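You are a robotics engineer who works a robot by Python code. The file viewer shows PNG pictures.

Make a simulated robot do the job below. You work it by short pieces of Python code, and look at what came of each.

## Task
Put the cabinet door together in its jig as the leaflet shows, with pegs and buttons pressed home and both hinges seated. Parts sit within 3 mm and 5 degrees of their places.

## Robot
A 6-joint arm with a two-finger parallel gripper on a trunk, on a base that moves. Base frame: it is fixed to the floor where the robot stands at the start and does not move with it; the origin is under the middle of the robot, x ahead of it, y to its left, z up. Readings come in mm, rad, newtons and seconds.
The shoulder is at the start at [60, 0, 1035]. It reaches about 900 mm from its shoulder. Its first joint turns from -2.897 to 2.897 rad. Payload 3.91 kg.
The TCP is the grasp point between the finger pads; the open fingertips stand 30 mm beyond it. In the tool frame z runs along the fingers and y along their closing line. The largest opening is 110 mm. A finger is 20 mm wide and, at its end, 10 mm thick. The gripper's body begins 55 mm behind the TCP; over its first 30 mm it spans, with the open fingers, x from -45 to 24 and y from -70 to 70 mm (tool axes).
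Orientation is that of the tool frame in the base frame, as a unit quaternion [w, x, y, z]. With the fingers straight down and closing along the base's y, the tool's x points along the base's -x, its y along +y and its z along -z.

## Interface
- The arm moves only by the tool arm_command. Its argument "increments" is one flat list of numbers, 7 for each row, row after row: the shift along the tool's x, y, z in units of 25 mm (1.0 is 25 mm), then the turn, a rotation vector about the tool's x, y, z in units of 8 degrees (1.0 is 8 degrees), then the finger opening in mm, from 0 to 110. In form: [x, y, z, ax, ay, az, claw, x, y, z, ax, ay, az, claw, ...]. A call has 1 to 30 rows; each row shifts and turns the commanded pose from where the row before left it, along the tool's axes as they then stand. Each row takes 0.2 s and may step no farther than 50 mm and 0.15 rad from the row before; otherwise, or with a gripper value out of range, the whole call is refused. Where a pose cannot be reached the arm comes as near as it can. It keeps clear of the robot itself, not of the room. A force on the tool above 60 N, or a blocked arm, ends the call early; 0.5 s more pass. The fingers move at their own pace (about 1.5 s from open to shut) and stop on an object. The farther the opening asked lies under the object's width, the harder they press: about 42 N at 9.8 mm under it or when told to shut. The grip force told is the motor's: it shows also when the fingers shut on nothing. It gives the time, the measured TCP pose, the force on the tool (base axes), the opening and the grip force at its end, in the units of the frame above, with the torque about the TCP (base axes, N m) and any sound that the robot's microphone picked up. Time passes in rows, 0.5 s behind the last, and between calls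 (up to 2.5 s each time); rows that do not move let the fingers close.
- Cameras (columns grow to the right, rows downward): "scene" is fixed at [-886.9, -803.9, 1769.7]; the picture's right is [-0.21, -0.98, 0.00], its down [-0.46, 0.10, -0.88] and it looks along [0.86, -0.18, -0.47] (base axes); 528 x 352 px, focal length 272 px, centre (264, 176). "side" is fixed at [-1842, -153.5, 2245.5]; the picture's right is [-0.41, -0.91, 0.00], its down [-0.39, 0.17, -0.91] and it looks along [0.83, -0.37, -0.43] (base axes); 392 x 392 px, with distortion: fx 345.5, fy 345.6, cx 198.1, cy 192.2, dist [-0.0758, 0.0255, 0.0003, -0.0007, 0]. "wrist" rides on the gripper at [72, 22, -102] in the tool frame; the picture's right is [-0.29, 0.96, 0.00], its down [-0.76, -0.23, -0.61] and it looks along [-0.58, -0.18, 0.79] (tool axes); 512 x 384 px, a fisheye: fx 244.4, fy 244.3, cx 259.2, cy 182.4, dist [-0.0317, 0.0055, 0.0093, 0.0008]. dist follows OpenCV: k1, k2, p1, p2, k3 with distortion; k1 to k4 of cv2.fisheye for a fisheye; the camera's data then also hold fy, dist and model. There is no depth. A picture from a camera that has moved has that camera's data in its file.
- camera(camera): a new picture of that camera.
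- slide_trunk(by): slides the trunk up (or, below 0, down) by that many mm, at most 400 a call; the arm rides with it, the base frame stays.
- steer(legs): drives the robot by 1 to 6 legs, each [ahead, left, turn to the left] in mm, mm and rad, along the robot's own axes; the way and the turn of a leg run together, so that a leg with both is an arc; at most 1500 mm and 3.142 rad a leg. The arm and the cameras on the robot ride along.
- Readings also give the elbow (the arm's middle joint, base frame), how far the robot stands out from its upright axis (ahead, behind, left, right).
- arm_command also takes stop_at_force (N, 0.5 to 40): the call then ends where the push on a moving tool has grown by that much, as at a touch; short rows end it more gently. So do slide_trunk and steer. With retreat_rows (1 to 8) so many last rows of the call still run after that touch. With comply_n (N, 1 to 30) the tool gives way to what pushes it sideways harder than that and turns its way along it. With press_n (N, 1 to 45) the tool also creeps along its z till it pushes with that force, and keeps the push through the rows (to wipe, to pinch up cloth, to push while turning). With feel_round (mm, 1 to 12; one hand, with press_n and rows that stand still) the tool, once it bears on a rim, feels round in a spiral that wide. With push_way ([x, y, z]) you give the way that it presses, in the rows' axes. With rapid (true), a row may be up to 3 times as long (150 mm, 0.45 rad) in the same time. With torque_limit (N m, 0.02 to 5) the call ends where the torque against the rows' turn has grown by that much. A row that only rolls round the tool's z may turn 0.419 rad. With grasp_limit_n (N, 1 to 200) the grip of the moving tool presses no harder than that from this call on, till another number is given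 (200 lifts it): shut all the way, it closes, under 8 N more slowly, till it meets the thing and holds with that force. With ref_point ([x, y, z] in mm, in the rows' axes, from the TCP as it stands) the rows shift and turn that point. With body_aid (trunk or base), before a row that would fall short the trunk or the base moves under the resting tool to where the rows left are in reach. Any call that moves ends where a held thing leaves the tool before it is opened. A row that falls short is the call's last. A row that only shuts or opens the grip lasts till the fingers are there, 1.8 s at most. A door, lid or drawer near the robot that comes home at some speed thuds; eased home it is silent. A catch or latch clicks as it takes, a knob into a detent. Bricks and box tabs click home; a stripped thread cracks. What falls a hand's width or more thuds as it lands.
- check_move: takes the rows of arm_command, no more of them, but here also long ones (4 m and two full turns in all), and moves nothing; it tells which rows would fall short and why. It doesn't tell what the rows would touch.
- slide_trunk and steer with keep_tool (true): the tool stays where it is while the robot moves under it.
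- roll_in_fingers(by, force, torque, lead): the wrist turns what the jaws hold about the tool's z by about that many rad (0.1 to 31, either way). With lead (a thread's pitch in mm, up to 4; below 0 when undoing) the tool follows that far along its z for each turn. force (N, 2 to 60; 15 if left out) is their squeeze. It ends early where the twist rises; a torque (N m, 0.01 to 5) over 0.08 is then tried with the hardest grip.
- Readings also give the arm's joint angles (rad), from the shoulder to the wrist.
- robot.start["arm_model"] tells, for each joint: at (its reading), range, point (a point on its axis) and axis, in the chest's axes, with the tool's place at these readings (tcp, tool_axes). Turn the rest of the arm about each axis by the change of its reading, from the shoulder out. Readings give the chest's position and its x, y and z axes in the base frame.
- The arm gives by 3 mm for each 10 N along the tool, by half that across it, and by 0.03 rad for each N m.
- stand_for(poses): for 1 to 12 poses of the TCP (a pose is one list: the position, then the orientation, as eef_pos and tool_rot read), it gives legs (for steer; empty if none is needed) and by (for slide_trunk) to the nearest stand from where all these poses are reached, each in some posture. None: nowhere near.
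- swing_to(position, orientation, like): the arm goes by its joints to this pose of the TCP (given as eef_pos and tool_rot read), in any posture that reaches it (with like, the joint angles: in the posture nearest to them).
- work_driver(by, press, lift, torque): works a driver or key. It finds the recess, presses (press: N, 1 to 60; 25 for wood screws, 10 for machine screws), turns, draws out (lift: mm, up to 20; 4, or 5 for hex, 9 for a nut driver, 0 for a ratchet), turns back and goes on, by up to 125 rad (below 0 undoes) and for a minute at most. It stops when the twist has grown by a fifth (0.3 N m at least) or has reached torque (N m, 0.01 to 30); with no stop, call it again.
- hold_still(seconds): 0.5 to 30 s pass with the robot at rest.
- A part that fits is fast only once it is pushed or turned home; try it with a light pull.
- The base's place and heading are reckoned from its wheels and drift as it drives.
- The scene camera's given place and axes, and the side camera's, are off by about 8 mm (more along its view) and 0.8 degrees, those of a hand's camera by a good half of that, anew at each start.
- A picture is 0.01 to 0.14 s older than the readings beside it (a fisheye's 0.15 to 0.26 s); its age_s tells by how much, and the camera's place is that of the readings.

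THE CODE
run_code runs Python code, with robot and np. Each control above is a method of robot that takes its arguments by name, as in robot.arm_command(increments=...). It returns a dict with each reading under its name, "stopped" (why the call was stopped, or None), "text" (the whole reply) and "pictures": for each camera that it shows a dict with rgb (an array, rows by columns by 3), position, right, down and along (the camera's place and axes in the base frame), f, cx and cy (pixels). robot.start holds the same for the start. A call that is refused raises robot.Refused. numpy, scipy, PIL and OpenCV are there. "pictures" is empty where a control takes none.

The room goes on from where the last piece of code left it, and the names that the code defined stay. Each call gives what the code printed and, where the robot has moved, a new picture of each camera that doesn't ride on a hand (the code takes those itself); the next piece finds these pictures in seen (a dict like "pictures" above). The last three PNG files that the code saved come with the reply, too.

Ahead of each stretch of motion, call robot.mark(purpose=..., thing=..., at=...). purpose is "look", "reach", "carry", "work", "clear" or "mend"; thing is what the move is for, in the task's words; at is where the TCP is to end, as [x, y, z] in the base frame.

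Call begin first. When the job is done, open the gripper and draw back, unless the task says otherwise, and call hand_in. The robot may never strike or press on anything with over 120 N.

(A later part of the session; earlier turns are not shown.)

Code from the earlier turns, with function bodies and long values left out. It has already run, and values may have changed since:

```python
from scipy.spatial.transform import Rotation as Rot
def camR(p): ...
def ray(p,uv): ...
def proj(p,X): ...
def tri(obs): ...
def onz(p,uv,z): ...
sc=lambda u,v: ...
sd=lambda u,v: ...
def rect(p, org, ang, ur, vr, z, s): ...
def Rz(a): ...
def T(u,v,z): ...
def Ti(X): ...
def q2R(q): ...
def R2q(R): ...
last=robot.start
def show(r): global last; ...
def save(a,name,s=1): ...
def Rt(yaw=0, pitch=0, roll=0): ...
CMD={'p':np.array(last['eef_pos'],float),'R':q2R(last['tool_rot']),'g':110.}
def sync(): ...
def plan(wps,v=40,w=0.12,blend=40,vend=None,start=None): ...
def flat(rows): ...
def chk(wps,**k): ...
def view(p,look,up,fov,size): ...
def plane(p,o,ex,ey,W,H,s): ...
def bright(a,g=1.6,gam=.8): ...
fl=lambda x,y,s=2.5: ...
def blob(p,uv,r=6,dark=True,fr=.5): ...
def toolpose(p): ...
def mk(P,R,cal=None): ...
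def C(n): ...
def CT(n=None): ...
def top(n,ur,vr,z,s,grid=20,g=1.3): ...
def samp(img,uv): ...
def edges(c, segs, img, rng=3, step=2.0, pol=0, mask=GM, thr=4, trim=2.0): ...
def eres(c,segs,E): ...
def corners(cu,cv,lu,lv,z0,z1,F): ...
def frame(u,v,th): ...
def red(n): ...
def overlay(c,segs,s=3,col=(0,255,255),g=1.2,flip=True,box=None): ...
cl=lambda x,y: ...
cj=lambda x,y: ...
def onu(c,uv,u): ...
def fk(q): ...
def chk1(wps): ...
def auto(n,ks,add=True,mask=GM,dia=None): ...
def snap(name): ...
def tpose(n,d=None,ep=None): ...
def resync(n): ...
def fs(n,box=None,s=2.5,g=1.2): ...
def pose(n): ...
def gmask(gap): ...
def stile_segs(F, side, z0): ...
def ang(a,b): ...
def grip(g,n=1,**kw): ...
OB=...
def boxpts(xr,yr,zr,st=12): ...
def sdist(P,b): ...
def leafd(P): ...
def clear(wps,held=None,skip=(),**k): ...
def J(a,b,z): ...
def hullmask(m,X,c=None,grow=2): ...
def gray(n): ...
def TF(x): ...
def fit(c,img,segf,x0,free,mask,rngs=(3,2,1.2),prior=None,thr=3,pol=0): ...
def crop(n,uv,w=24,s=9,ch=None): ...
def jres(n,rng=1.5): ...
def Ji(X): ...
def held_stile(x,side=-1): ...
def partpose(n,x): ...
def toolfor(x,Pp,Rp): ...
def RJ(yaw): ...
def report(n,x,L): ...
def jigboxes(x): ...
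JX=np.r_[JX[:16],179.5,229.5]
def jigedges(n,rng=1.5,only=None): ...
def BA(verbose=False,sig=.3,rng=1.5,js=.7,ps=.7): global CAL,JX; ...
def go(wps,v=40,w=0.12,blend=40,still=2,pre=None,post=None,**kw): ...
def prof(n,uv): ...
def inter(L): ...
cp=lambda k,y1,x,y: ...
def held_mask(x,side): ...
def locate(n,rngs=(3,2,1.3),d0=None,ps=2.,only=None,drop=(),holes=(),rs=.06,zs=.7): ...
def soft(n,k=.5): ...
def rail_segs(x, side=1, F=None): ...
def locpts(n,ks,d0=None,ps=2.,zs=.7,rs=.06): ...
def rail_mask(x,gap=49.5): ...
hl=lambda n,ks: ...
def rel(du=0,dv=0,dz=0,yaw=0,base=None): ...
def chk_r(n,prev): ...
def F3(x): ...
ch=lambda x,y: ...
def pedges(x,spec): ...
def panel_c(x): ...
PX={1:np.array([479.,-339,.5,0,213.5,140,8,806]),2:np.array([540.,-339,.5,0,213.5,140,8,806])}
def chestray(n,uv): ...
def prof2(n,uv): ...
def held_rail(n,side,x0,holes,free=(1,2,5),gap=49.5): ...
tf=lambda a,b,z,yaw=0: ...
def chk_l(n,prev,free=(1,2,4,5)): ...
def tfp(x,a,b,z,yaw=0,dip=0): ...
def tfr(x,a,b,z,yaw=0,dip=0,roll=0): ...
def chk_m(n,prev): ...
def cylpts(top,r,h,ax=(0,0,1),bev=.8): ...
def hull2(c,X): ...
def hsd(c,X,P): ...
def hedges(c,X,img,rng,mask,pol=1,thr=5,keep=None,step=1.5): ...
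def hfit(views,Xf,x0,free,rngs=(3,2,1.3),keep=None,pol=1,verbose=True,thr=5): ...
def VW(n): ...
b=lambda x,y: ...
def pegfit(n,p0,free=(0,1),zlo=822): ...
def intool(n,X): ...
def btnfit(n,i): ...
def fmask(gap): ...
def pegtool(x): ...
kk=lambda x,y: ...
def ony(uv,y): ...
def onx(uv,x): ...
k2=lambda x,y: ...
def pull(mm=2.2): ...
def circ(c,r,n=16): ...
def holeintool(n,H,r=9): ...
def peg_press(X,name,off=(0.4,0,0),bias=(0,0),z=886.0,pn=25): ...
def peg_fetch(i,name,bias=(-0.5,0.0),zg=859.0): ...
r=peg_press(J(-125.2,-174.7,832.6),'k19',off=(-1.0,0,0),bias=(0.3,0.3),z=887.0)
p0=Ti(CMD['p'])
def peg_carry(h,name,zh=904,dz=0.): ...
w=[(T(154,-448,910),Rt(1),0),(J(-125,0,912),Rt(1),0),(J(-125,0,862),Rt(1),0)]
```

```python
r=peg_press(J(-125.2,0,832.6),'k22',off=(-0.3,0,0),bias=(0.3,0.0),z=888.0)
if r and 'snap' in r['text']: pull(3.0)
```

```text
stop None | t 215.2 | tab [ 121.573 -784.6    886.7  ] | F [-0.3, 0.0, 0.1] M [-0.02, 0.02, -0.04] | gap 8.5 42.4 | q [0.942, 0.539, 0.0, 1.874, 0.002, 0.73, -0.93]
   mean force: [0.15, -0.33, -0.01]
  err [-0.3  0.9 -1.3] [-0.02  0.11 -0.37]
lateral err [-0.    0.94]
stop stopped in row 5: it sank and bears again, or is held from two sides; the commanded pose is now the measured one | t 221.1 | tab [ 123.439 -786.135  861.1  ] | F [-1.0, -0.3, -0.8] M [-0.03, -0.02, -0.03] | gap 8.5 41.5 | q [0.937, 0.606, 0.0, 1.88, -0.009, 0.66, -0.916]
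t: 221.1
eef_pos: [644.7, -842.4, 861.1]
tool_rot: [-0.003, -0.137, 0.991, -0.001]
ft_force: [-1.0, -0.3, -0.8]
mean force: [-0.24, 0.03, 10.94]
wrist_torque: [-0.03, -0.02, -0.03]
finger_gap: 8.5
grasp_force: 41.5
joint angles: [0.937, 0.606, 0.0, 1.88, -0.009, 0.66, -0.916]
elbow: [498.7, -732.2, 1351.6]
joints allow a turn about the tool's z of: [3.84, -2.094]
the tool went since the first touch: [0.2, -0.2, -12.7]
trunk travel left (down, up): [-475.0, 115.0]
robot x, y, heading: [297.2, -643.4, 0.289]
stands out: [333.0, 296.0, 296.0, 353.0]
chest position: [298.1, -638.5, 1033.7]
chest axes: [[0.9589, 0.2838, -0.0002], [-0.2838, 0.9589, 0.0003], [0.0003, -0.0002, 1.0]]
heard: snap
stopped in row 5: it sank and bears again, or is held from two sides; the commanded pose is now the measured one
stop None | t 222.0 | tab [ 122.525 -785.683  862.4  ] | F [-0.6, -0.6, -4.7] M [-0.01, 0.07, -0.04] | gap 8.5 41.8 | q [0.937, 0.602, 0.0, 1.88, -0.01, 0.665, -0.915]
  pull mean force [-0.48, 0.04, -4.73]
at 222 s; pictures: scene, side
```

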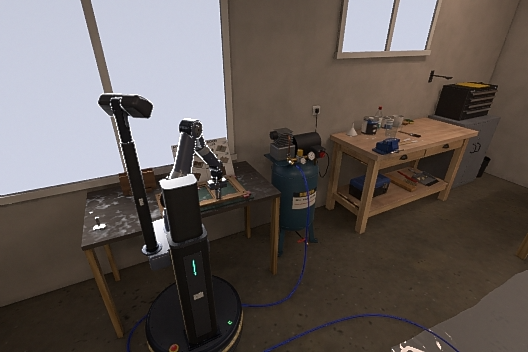

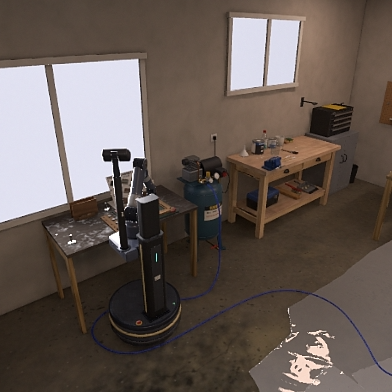

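```python
p0=Ti(CMD['p']);w=[(T(p0[0],p0[1],897),Rt(1),24),(T(105,-449,899),Rt(1),22),(T(105,-449,859),Rt(1),22),(T(105,-449,910),Rt(1),0),(J(-125,175,912),Rt(1),0),(J(-125,175,862),Rt(1),0)]
clear(w,skip=('jig','tray'),blend=15); chk(w,blend=15);
```

```text
{('body', 'armbase'): (15, [105.0, -451.0, 892.0])}
18 every row is in reach
at 222 s; pictures: scene, side
```

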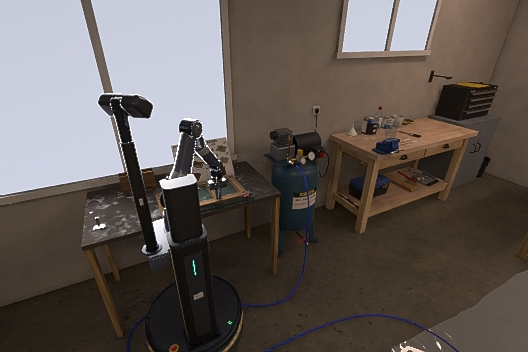

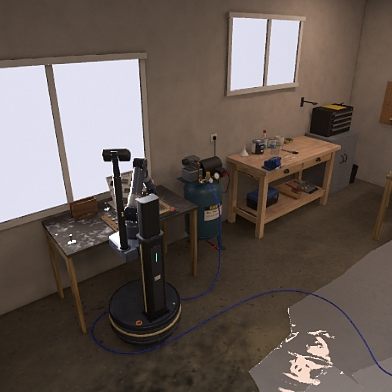

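```python
peg_fetch(0,'k23',bias=(0.5,0.3),zg=860.0);
```

```text
stop None | t 223.5 | tab [ 121.934 -784.8    862.9  ] | F [0.1, 0.5, -0.3] M [0.03, -0.02, 0.0] | gap 23.6 0.0 | q [0.937, 0.6, 0.0, 1.88, -0.009, 0.665, -0.915]
stop None | t 227.0 | tab [ 104.581 -445.032  858.9  ] | F [0.2, 0.4, -0.6] M [0.02, -0.03, 0.02] | gap 21.7 0.1 | q [-0.222, 0.374, 0.0, 2.363, 0.002, 0.403, 0.234]
   mean force: [0.0, -0.08, -0.19]
  err [-0.7  3.7 -1.1] [-0.02  0.11 -0.26]
(array([ 104.71, -446.09,  858.2 ]), 'yaw', np.float64(0.72), 'zaxis deg', array([-0.04,  0.02]))
model peg in tool [-0.068 -2.916 21.9  ]
at 227 s; pictures: scene, side, k23.png
```

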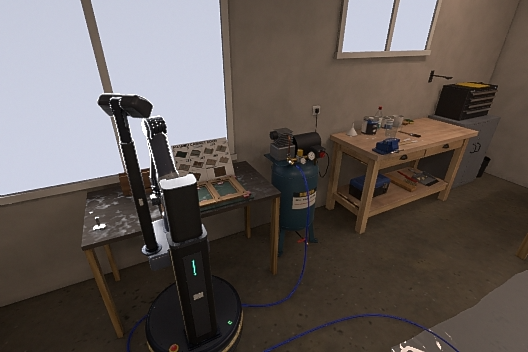

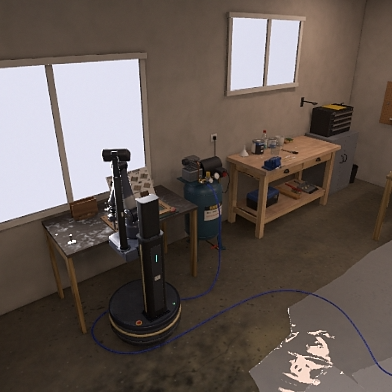

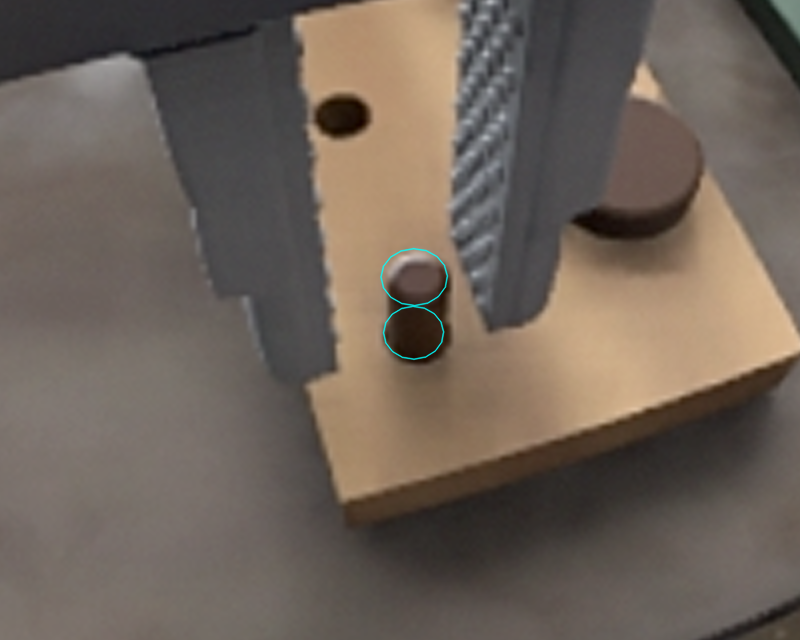

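```python
def peg_carry(h,name,zh=904,d=(0,0,0)):
    d=np.array(d,float)
    show(robot.arm_command(increments=list(d/25)+[0,0,0,0]+[0,0,0,0,0,0,0])); CMD['p']=CMD['p']+CMD['R']@d; CMD['g']=0.
    if not 7<last['finger_gap']<10.5 or last['grasp_force']<30: print('grip not as expected'); return
    robot.mark(purpose='carry',thing='peg',at=J(h[0],h[1],862).round(1).tolist())
    p0=Ti(last['eef_pos'])
    wps=[(T(p0[0],p0[1],910),Rt(1),0),(J(h[0],h[1],912),Rt(1),0),(J(h[0],h[1],zh),Rt(1),0)]
    r=go(wps,blend=25)
    snap(name); print(pose(name))
    H=J(h[0],h[1],JX[3]+20); print('model hole in tool',intool(name,H))
    P,R=tpose(name)
    s=circ(H,5)+circ(P+R@[0,0,51],5)
    save(overlay(C(name),s,s=5,box=(170,60,350,210)),name+'.png')
    return r
if peg_carry((-125,175),'k24',d=(0,-1.5,0.5)): X=holeintool('k24',J(-125,175,832.6),8)
```

```text
stop None | t 227.5 | tab [ 104.551 -448.233  857.6  ] | F [0.3, -0.2, -0.5] M [-0.01, -0.02, 0.01] | gap 8.1 42.3 | q [-0.206, 0.375, 0.0, 2.363, 0.002, 0.403, 0.218]
stop None | t 229.5 | tab [ 119.974 -608.589  902.9  ] | F [-0.3, 0.0, -0.5] M [-0.01, 0.0, 0.01] | gap 8.0 42.2 | q [0.501, 0.265, 0.0, 2.229, 0.0, 0.648, -0.487]
   mean force: [-0.23, -0.06, -0.21]
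  err [ 1.2  2.  -1.1] [-0.02  0.11 -0.26]
(array([ 119.13, -608.89,  902.61]), 'yaw', np.float64(0.65), 'zaxis deg', array([-0.04, -0.02]))
model hole in tool [ 0.284 -1.643 69.963]
hole [-124.2   174.88  832.65] rad px 7.0 in tool [-0.52 -1.76 69.96]
at 230 s; pictures: scene, side, k24.png
```

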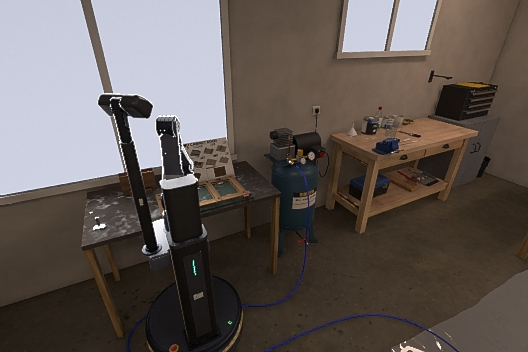

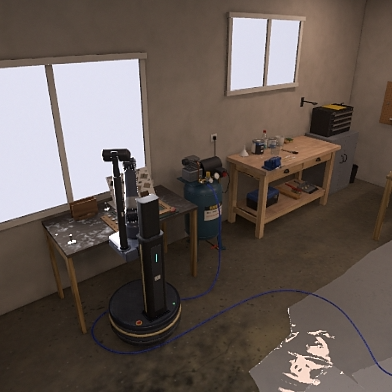

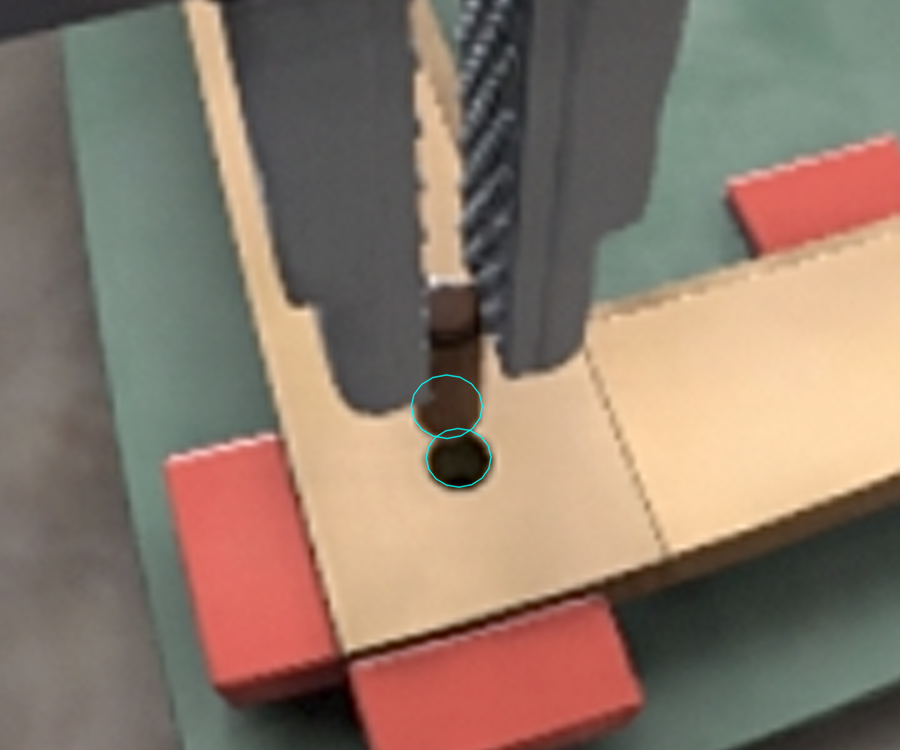

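```python
r=peg_press(J(-125.2,175,832.6),'k25',off=(-0.2,0,0),bias=(0.0,-0.3),z=887.5)
if r and 'snap' in r['text']: pull(2.8)
```

```text
stop None | t 230.7 | tab [ 119.334 -610.591  888.2  ] | F [-0.2, 0.7, -0.1] M [0.0, -0.01, 0.0] | gap 7.9 41.3 | q [0.503, 0.319, 0.0, 2.241, 0.0, 0.581, -0.489]
   mean force: [-0.06, -0.5, -0.34]
  err [0.9 0.3 0.7] [-0.02  0.11 -0.26]
lateral err [ 0.92 -0.02]
stop stopped in row 5: it sank and bears again, or is held from two sides; the commanded pose is now the measured one | t 237.1 | tab [ 120.241 -611.455  859.7  ] | F [-0.7, -0.3, 1.5] M [-0.01, -0.02, 0.02] | gap 8.4 42.1 | q [0.504, 0.417, 0.0, 2.253, -0.002, 0.473, -0.496]
t: 237.1
eef_pos: [596.4, -674.5, 859.7]
tool_rot: [-0.001, -0.14, 0.99, 0.0]
ft_force: [-0.7, -0.3, 1.5]
mean force: [-0.66, -0.67, 11.65]
wrist_torque: [-0.01, -0.02, 0.02]
finger_gap: 8.4
grasp_force: 42.1
joint angles: [0.504, 0.417, 0.0, 2.253, -0.002, 0.473, -0.496]
elbow: [475.6, -647.2, 1379.7]
joints allow a turn about the tool's z of: [3.491, -2.443]
the tool went since the first touch: [0.5, -0.9, -23.8]
trunk travel left (down, up): [-475.0, 115.0]
robot x, y, heading: [297.2, -643.4, 0.289]
stands out: [334.0, 296.0, 296.0, 296.0]
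chest position: [297.9, -638.3, 1033.5]
chest axes: [[0.9589, 0.2838, -0.0002], [-0.2838, 0.9589, -0.0001], [0.0002, 0.0002, 1.0]]
heard: snap
stopped in row 5: it sank and bears again, or is held from two sides; the commanded pose is now the measured one
stop None | t 238.0 | tab [ 118.799 -610.655  863.   ] | F [-0.9, 2.7, -2.5] M [0.09, 0.05, -0.03] | gap 8.4 41.9 | q [0.508, 0.414, 0.0, 2.248, 0.005, 0.485, -0.506]
  pull mean force [-0.8, 2.04, -2.67]
at 238 s; pictures: scene, side
```

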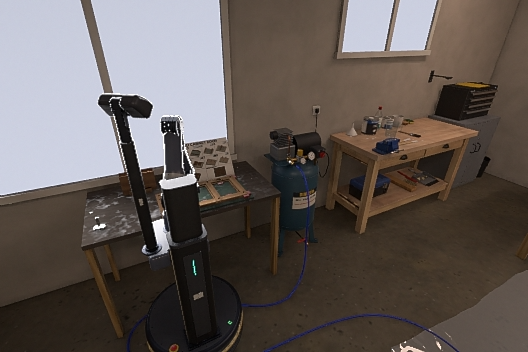

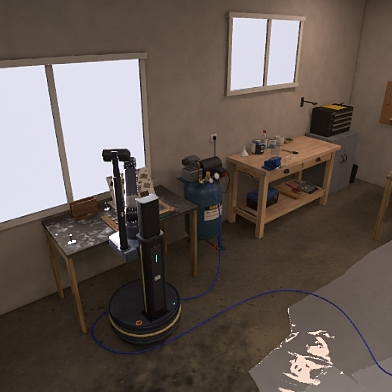

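```python
print(PX)
snap('k26'); save(fs('k26',box=(130,40,390,240),s=4),'k26.png')
p0=Ti(CMD['p'])
w=[(T(p0[0],p0[1],905),Rt(1),26),(T(330,-450,1010),Rt(55),30),(T(478.1,-360.5,1012),Rt(91),30),(T(478.1,-360.5,1000),Rt(91),30)]
clear(w,skip=('jig',)); chk(w)
chk(w+[(T(478.1,-360.5,959),Rt(91),30),(T(478.1,-360.5,1020),Rt(91),30)]);
chk(w+[(T(538.1,-360.5,1000),Rt(91),30),(T(538.1,-360.5,959),Rt(91),30),(T(538.1,-360.5,1010),Rt(91),30)]);
```

```text
{1: array([ 477.69 , -338.482,    0.976,    0.023,  214.877,  138.854,    8.226,  808.423]), 2: array([ 536.091, -336.807,    1.758,    0.187,  214.877,  138.854,    8.226,  808.423])}
{('fing', 'panels'): (22, [478.0, -360.0, 1000.0])}
17 every row is in reach
19 every row is in reach
20 every row is in reach
at 238 s; pictures: scene, side, k26.png
```

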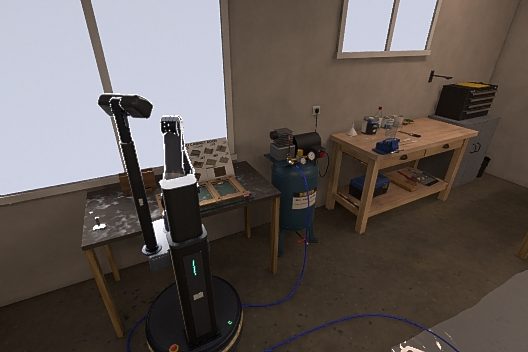

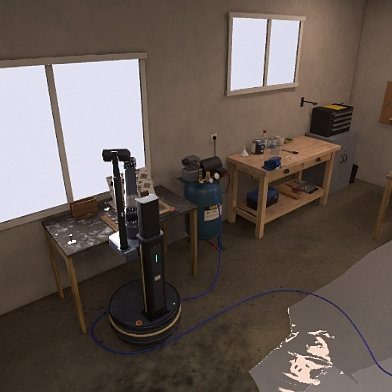

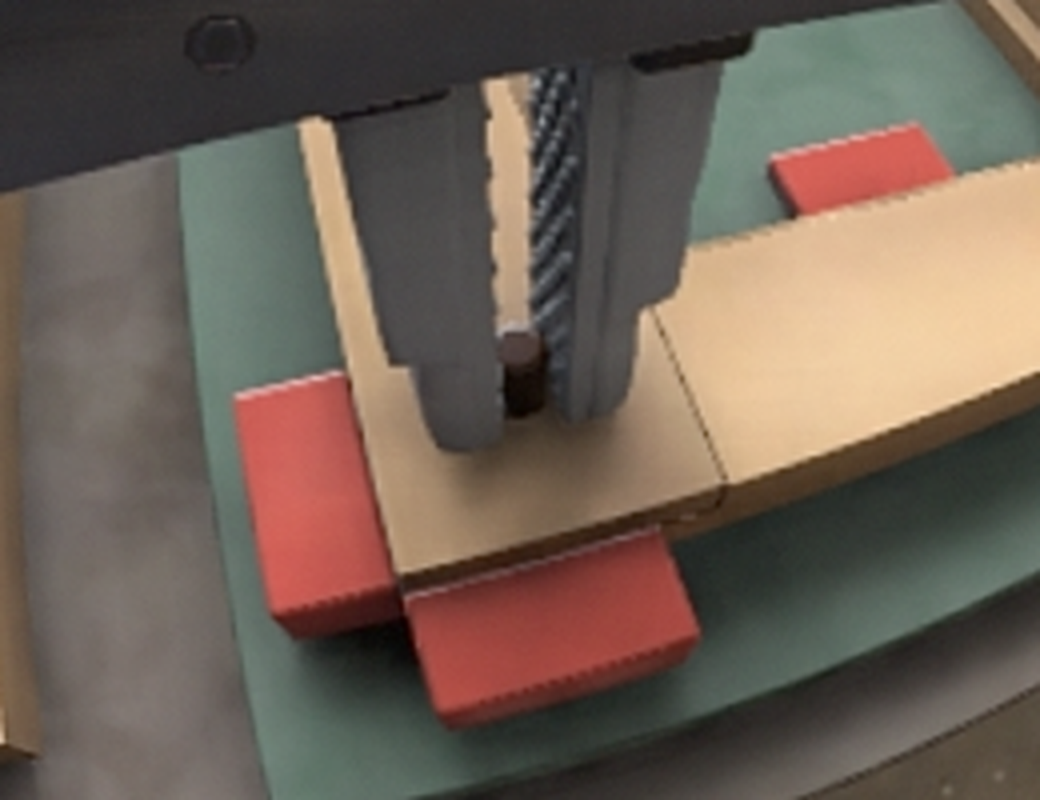

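```python
for s in(45,-45): print(s,(RJ(0).T@Rt(JX[2],0,s)).round(2).T)
def Rpan(phi):
    # tool orientation with fingers sloping down toward -v at phi deg from horizontal
    return Rt(JX[2],0,RS*(90-phi))
RS=1 if (RJ(0).T@Rt(JX[2],0,45))[1,2]<0 else -1
print('RS',RS)
LP=139.
def panpose(bw,xp,zp,phi=45,depth=18,xoff=-22,a=0.):
    # pivot (lower-face) corner at xp from wall bw, zp above ledge; returns TCP pose. panel centre at tool x=xoff
    R=Rpan(phi); piv=J(a,bw+xp,822.6+zp); loc=np.array([xoff,4,30-depth+LP])
    return piv-R@loc,R
for bw in(-158,17):
    P,R=panpose(bw,8,0); print(Ti(P).round(1))
    w2=w+[(T(478.1,-360.5,959),Rt(91),8),(T(478.1,-360.5,1020),Rt(91),8),(T(330,-450,1040),Rt(60),8),(P+[0,0,40],R,8),(P,R,8),(P+RJ(0)@[0,45,-70],R,40)]
    chk(w2)
```

```text
45 [[-1.    0.    0.  ]
 [ 0.    0.71 -0.71]
 [ 0.   -0.71 -0.71]]
-45 [[-1.    0.    0.  ]
 [ 0.    0.71  0.71]
 [-0.    0.71 -0.71]]
RS 1
[ 225.9 -829.7  932.2]
14 every row is in reach
[ 222.7 -654.7  932.2]
14 every row is in reach
at 238 s; pictures: scene, side
```

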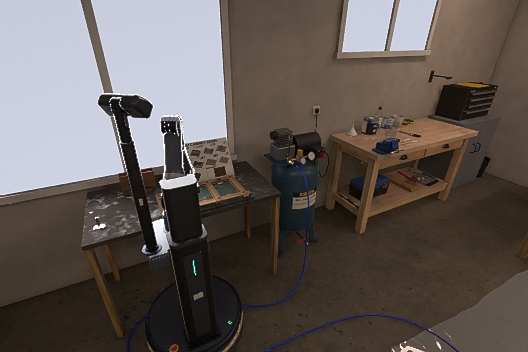

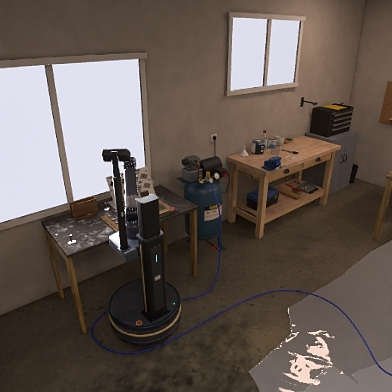

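```python
robot.mark(purpose='clear',thing='peg',at=w[0][0].round(1).tolist())
show(robot.arm_command(increments=[0,0,2.5/25,0,0,0,0]+[0,0,0,0,0,0,26])); CMD['p']=CMD['p']+CMD['R']@[0,0,2.5]; CMD['g']=26.
print(last['text'][-120:])
robot.mark(purpose='reach',thing='panel',at=T(478.1,-360.5,959).round(1).tolist())
r=go(w,blend=50)
snap('n1'); print(pose('n1'))
segs=pedges(PX[1],'tf tb lf lb rf rb')+pedges(PX[2],'tf tb lf lb rf rb')
save(overlay(C('n1'),segs,s=3),'n1.png')
```

```text
stop None | t 238.7 | tab [ 118.726 -612.085  862.8  ] | F [-0.4, 0.4, -0.6] M [0.0, 0.0, 0.03] | gap 25.5 0.0 | q [0.51, 0.419, 0.0, 2.248, 0.005, 0.48, -0.508]
tion: [297.9, -638.3, 1034.0]
chest axes: [[0.9589, 0.2837, -0.0002], [-0.2837, 0.9589, -0.0001], [0.0002, 0.0002, 1.0]]
stop None | t 243.2 | tab [ 478.296 -357.783 1000.9  ] | F [-0.2, 0.6, -0.4] M [0.05, -0.02, 0.01] | gap 29.8 0.2 | q [-0.209, 0.895, 0.0, 0.822, 0.0, 1.426, -1.353]
   mean force: [0.1, -0.27, 0.15]
  err [0.2 2.7 0.9] [-0.02  0.16 -0.15]
(array([ 478.93, -358.66, 1001.09]), 'yaw', np.float64(90.86), 'zaxis deg', array([-0.15, -0.04]))
at 243 s; pictures: scene, side, n1.png
```

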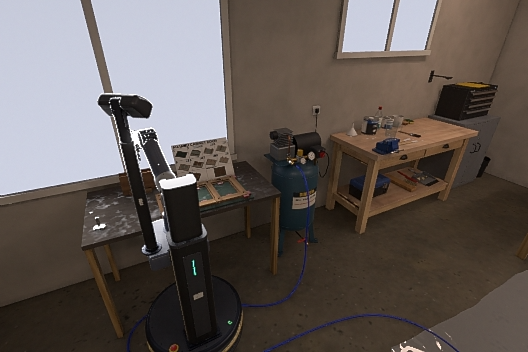

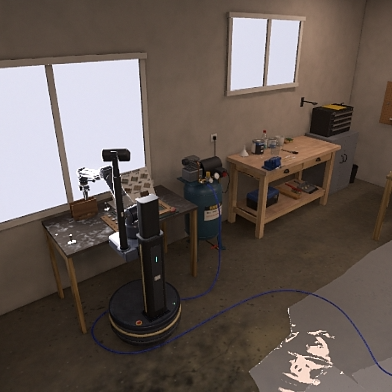

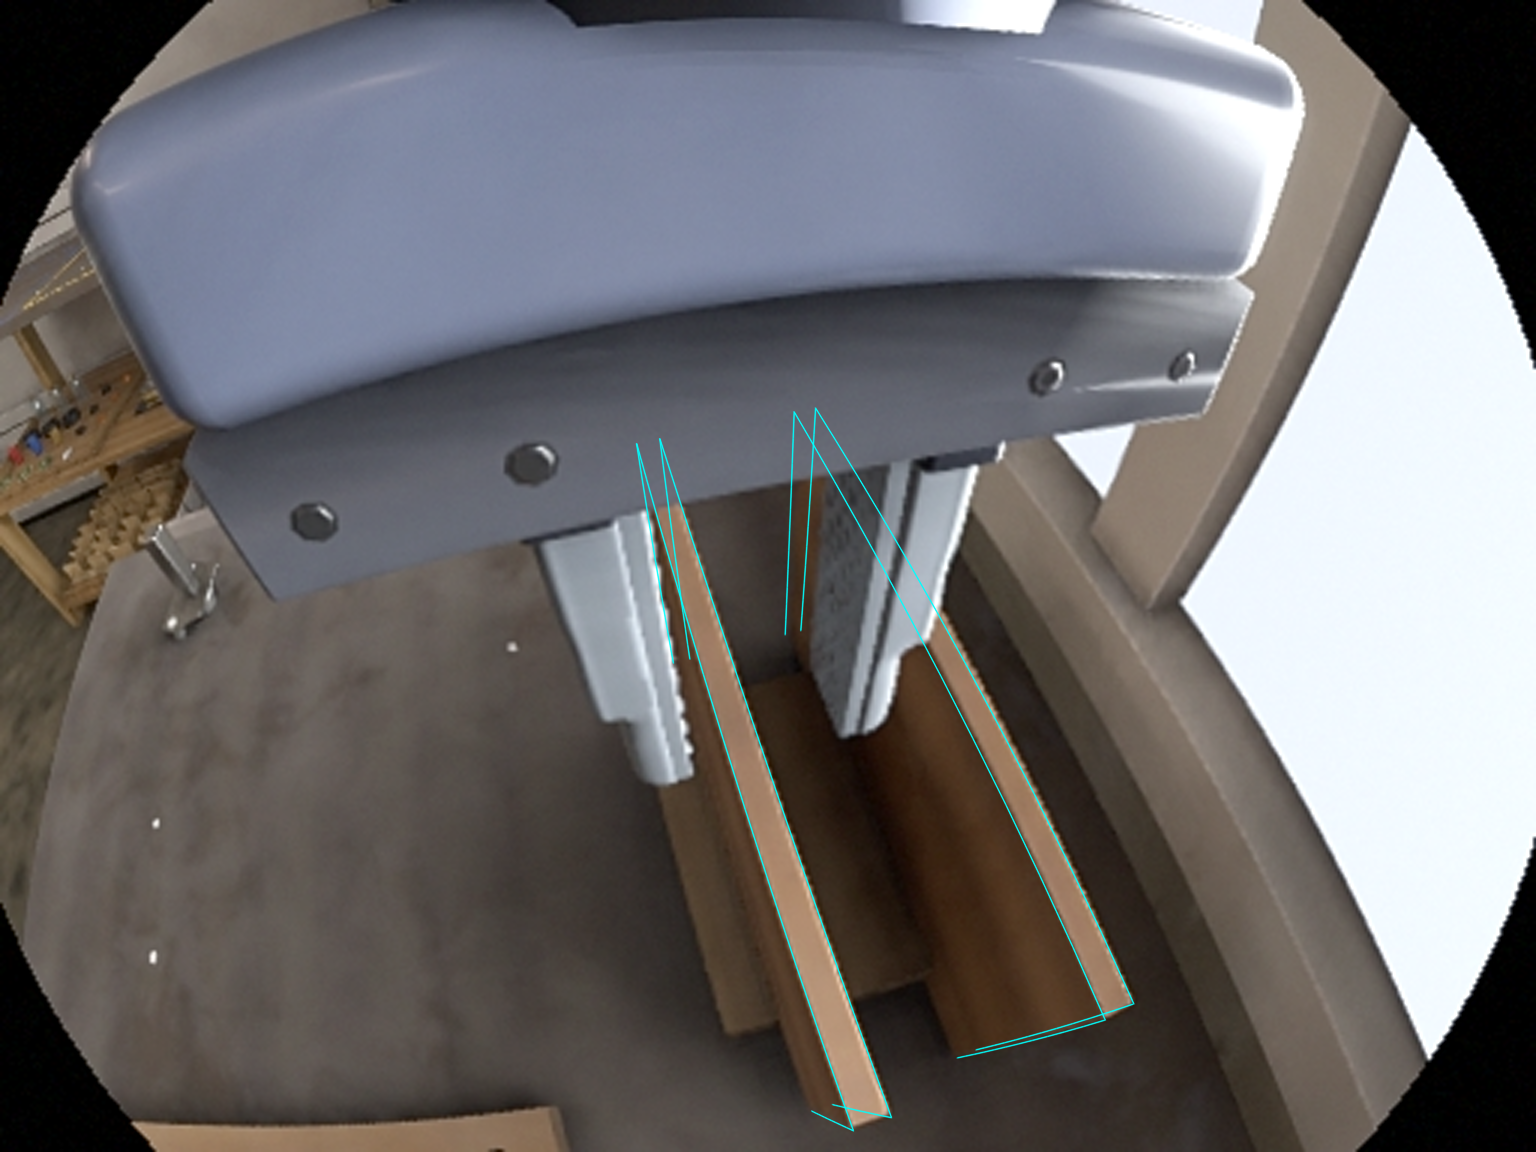

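```python
r=go([(T(477.9,-360.5,960.0),Rt(91),24)],v=25)
snap('n2'); print(pose('n2'))
F=panel_c(PX[1]); print([intool('n2',F(0,b,z)).round(1) for b,z in((-1,1),(-1,0),(1,0),(1,1))])
save(overlay(C('n2'),segs,s=3),'n2.png')
```

```text
stop None | t 244.5 | tab [ 477.656 -359.786  960.6  ] | F [-0.3, 0.0, -0.8] M [-0.02, 0.0, -0.01] | gap 23.8 0.0 | q [-0.209, 0.923, 0.0, 0.894, 0.0, 1.325, -1.351]
   mean force: [-0.34, 0.8, -0.8]
  err [-0.2  0.7  0.6] [ 0.07  0.09 -0.15]
(array([ 477.44, -359.52,  960.87]), 'yaw', np.float64(90.86), 'zaxis deg', array([-0.11, -0.04]))
[array([86.4, -0.9, 13.6]), array([ 86.3,  -1.1, 152.5]), array([-128.6,   -0.6,  152.4]), array([-128.5,   -0.4,   13.5])]
at 245 s; pictures: scene, side, n2.png
```

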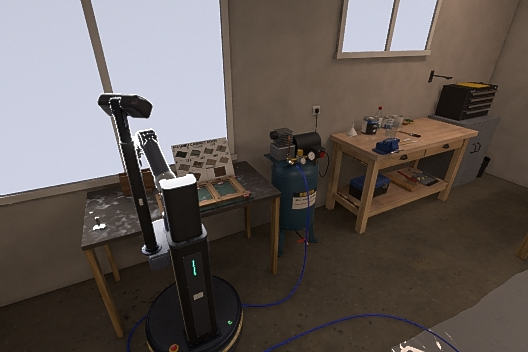

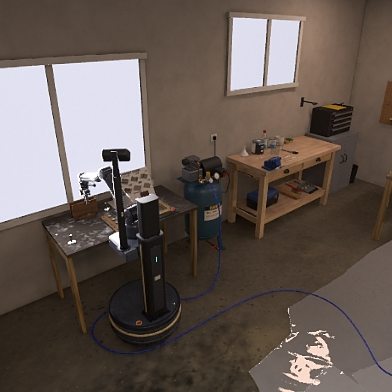

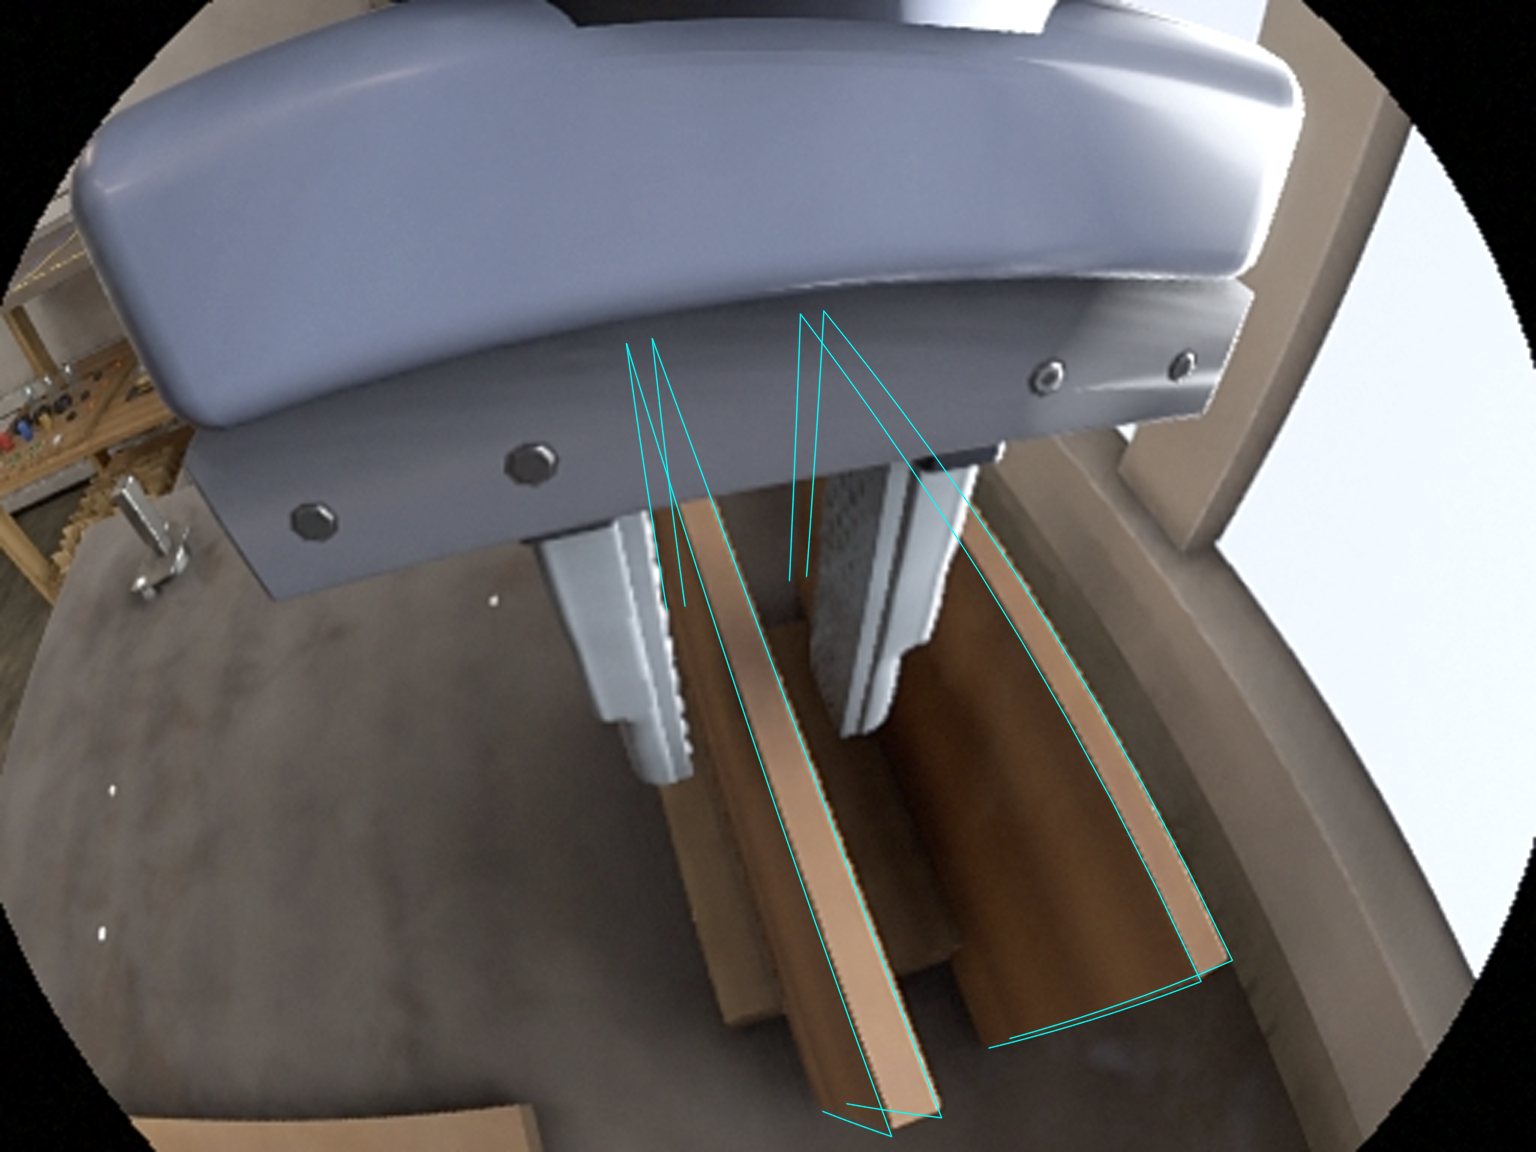

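```python
HP=boxpts((-129.5,85.5),(-4,4),(13,152),8)
OB['panels']=((531,541),(-447,-229),(798.5,948)); OB['jig']=((65,425),(-1012,-555),(798.5,843)); OB['tray']=((80,380),(-515,-420),(798.5,827))
Ph,Rh=panpose(-158,16,22,depth=17,xoff=-22)
print(Ti(Ph))
wc=[(T(477.9,-360.5,1022),Rt(91),0),(T(330,-470,1030),Rt(55,0,8),0),(Ph+RJ(0)@[0,50,45],Rt(8,0,38),0),(Ph,Rh,0)]
g0=CMD['g'];CMD['g']=8
clear([(a,b,8) for a,b,c in wc],held=HP,blend=40); chk(wc); CMD['g']=g0
clear([(a,b,8) for a,b,c in wc[:3]],held=HP,blend=40,skip=('rack','table'))
```

```text
[ 225.755 -820.953  954.909]
{('held', 'rack'): (-15, [478.0, -360.0, 968.0]), ('held', 'hingeB'): (23, [298.0, -562.0, 1021.0]), ('held', 'jig'): (2, [226.0, -821.0, 955.0]), ('held', 'table'): (12, [478.0, -360.0, 963.0])}
19 every row is in reach
{('held', 'hingeB'): (23, [298.0, -561.0, 1021.0]), ('held', 'jig'): (24, [269.0, -644.0, 1013.0])}
at 245 s; pictures: scene, side
```

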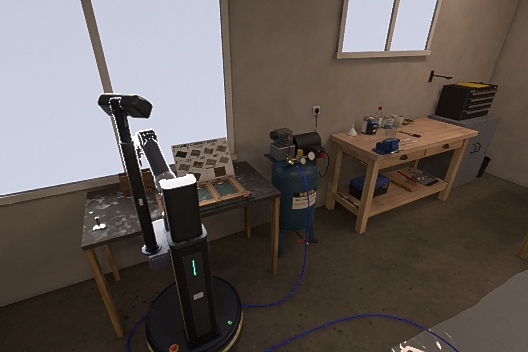

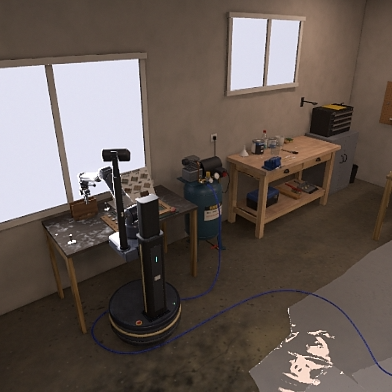

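```python
d=np.array([0,-0.8,1.0])
show(robot.arm_command(increments=list(d/25)+[0,0,0,0]+[0,0,0,0,0,0,0])); CMD['p']=CMD['p']+CMD['R']@d; CMD['g']=0.
snap('n3')
if 5<last['finger_gap']<9:
    robot.mark(purpose='carry',thing='panel',at=panpose(-158,8,0,depth=17)[0].round(1).tolist())
    p0=Ti(last['eef_pos'])
    wc=[(T(p0[0],p0[1],1024),Rt(91),0),(T(315,-465,1035),Rt(55,0,8),0),(Ph+RJ(0)@[0,50,45],Rt(8,0,38),0),(Ph,Rh,0)]
    r=go(wc,blend=40,v=35,w=.11,still=3)
    snap('n4'); print(Ji(tpose('n4')[0]))
    save(fs('n4',s=3),'n4.png')
```

```text
stop None | t 245.0 | tab [ 477.953 -359.451  959.4  ] | F [0.0, -0.1, -1.2] M [0.01, -0.01, 0.03] | gap 8.3 41.6 | q [-0.209, 0.927, 0.0, 0.89, 0.0, 1.326, -1.351]
stop None | t 250.5 | tab [ 225.954 -820.437  957.3  ] | F [0.4, -0.3, -1.2] M [0.09, 0.07, 0.01] | gap 8.4 42.0 | q [0.532, 0.522, 0.0, 1.85, -1.194, 0.716, 0.401]
   mean force: [-0.04, -0.01, -1.87]
  err [0.2 0.5 2.4] [0.07 0.25 0.13]
[-21.612 -36.499 958.024]
at 251 s; pictures: scene, side, n4.png
```

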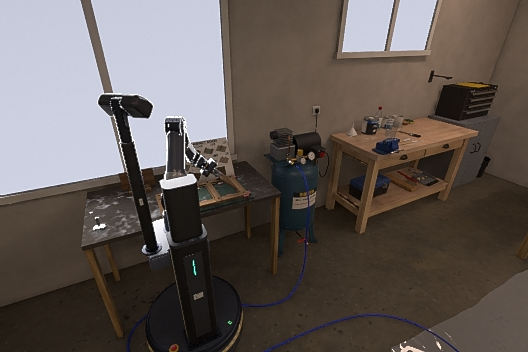

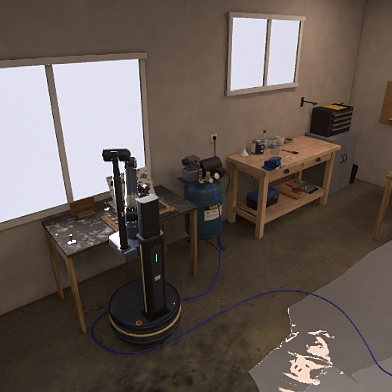

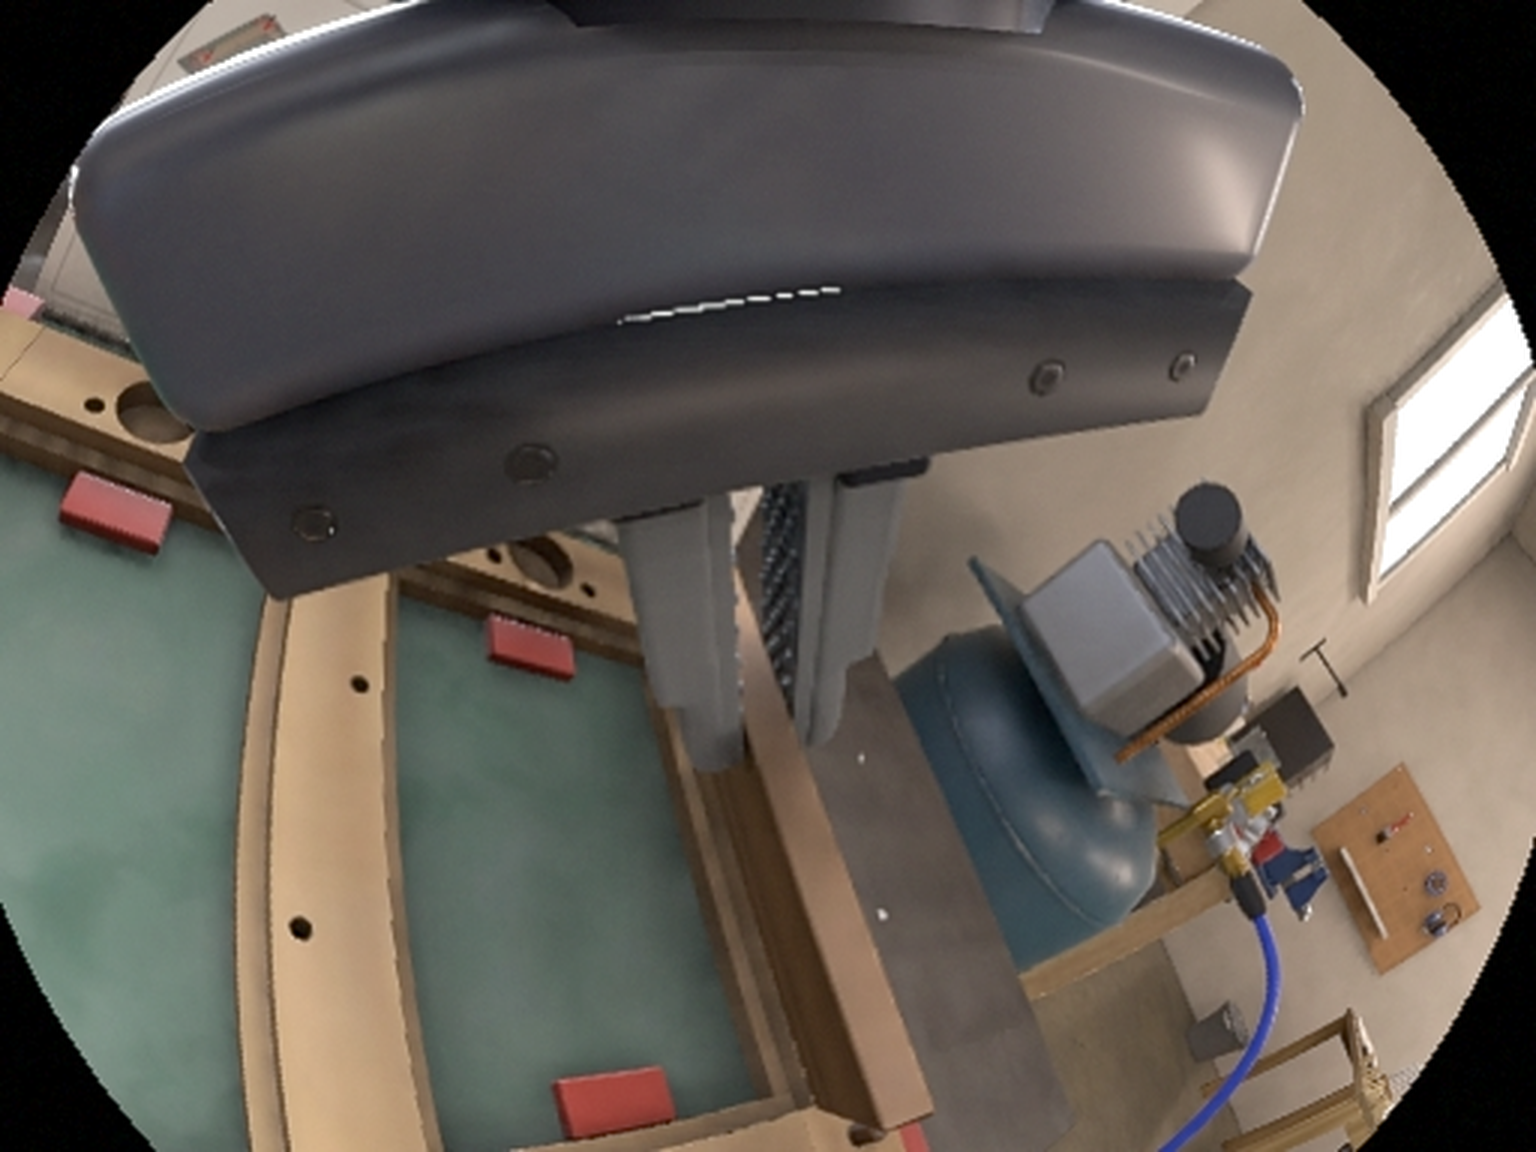

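```python
snap('n4')
def pantool(x):
    # x: xnear, y, ztop, rx, ry, rz (deg) about the grip point (0,0,22)
    Rr=Rot.from_rotvec(np.radians(x[3:6])).as_matrix(); g=np.array([0,x[1],22.])
    return lambda a,s,z: g+Rr@np.array([x[0]-214.5*(1-a)/2,s*4,x[2]-22+z*139])
def pansegs(x):
    F=pantool(x)
    return [(F(-.2,1,0),F(1,1,0)),(F(-.2,-1,0),F(1,-1,0)),(F(1,1,0),F(1,-1,0)),(F(1,1,0),F(1,1,1)),(F(-.2,1,1),F(1,1,1))]
def rimsegs(b0,b1):
    S=[]
    for z,i in((832.6,0),(822.6,0),(822.6,8)):
        P=[J(-108+i,b0+i,z),J(108-i,b0+i,z),J(108-i,b1-i,z),J(-108+i,b1-i,z)]; S+=[(P[k],P[(k+1)%4]) for k in range(4)]
    return S
def toW(n,S): P,R=tpose(n); return [(P+R@a,P+R@b) for a,b in S]
xp=np.array([85.3,0,12.5,0,0,0])
S=toW('n4',pansegs(xp))+rimsegs(-158,-17)
save(overlay(C('n4'),S,s=5,box=(180,0,420,210)),'n4o.png')
save(fs('n4',box=(190,0,290,50),s=12,g=1.4),'n4z.png')
save(overlay(C('n4'),S,s=12,box=(190,0,290,50),g=1.4),'n4zo.png')
```

```text
at 251 s; pictures: n4o.png, n4z.png, n4zo.png
```

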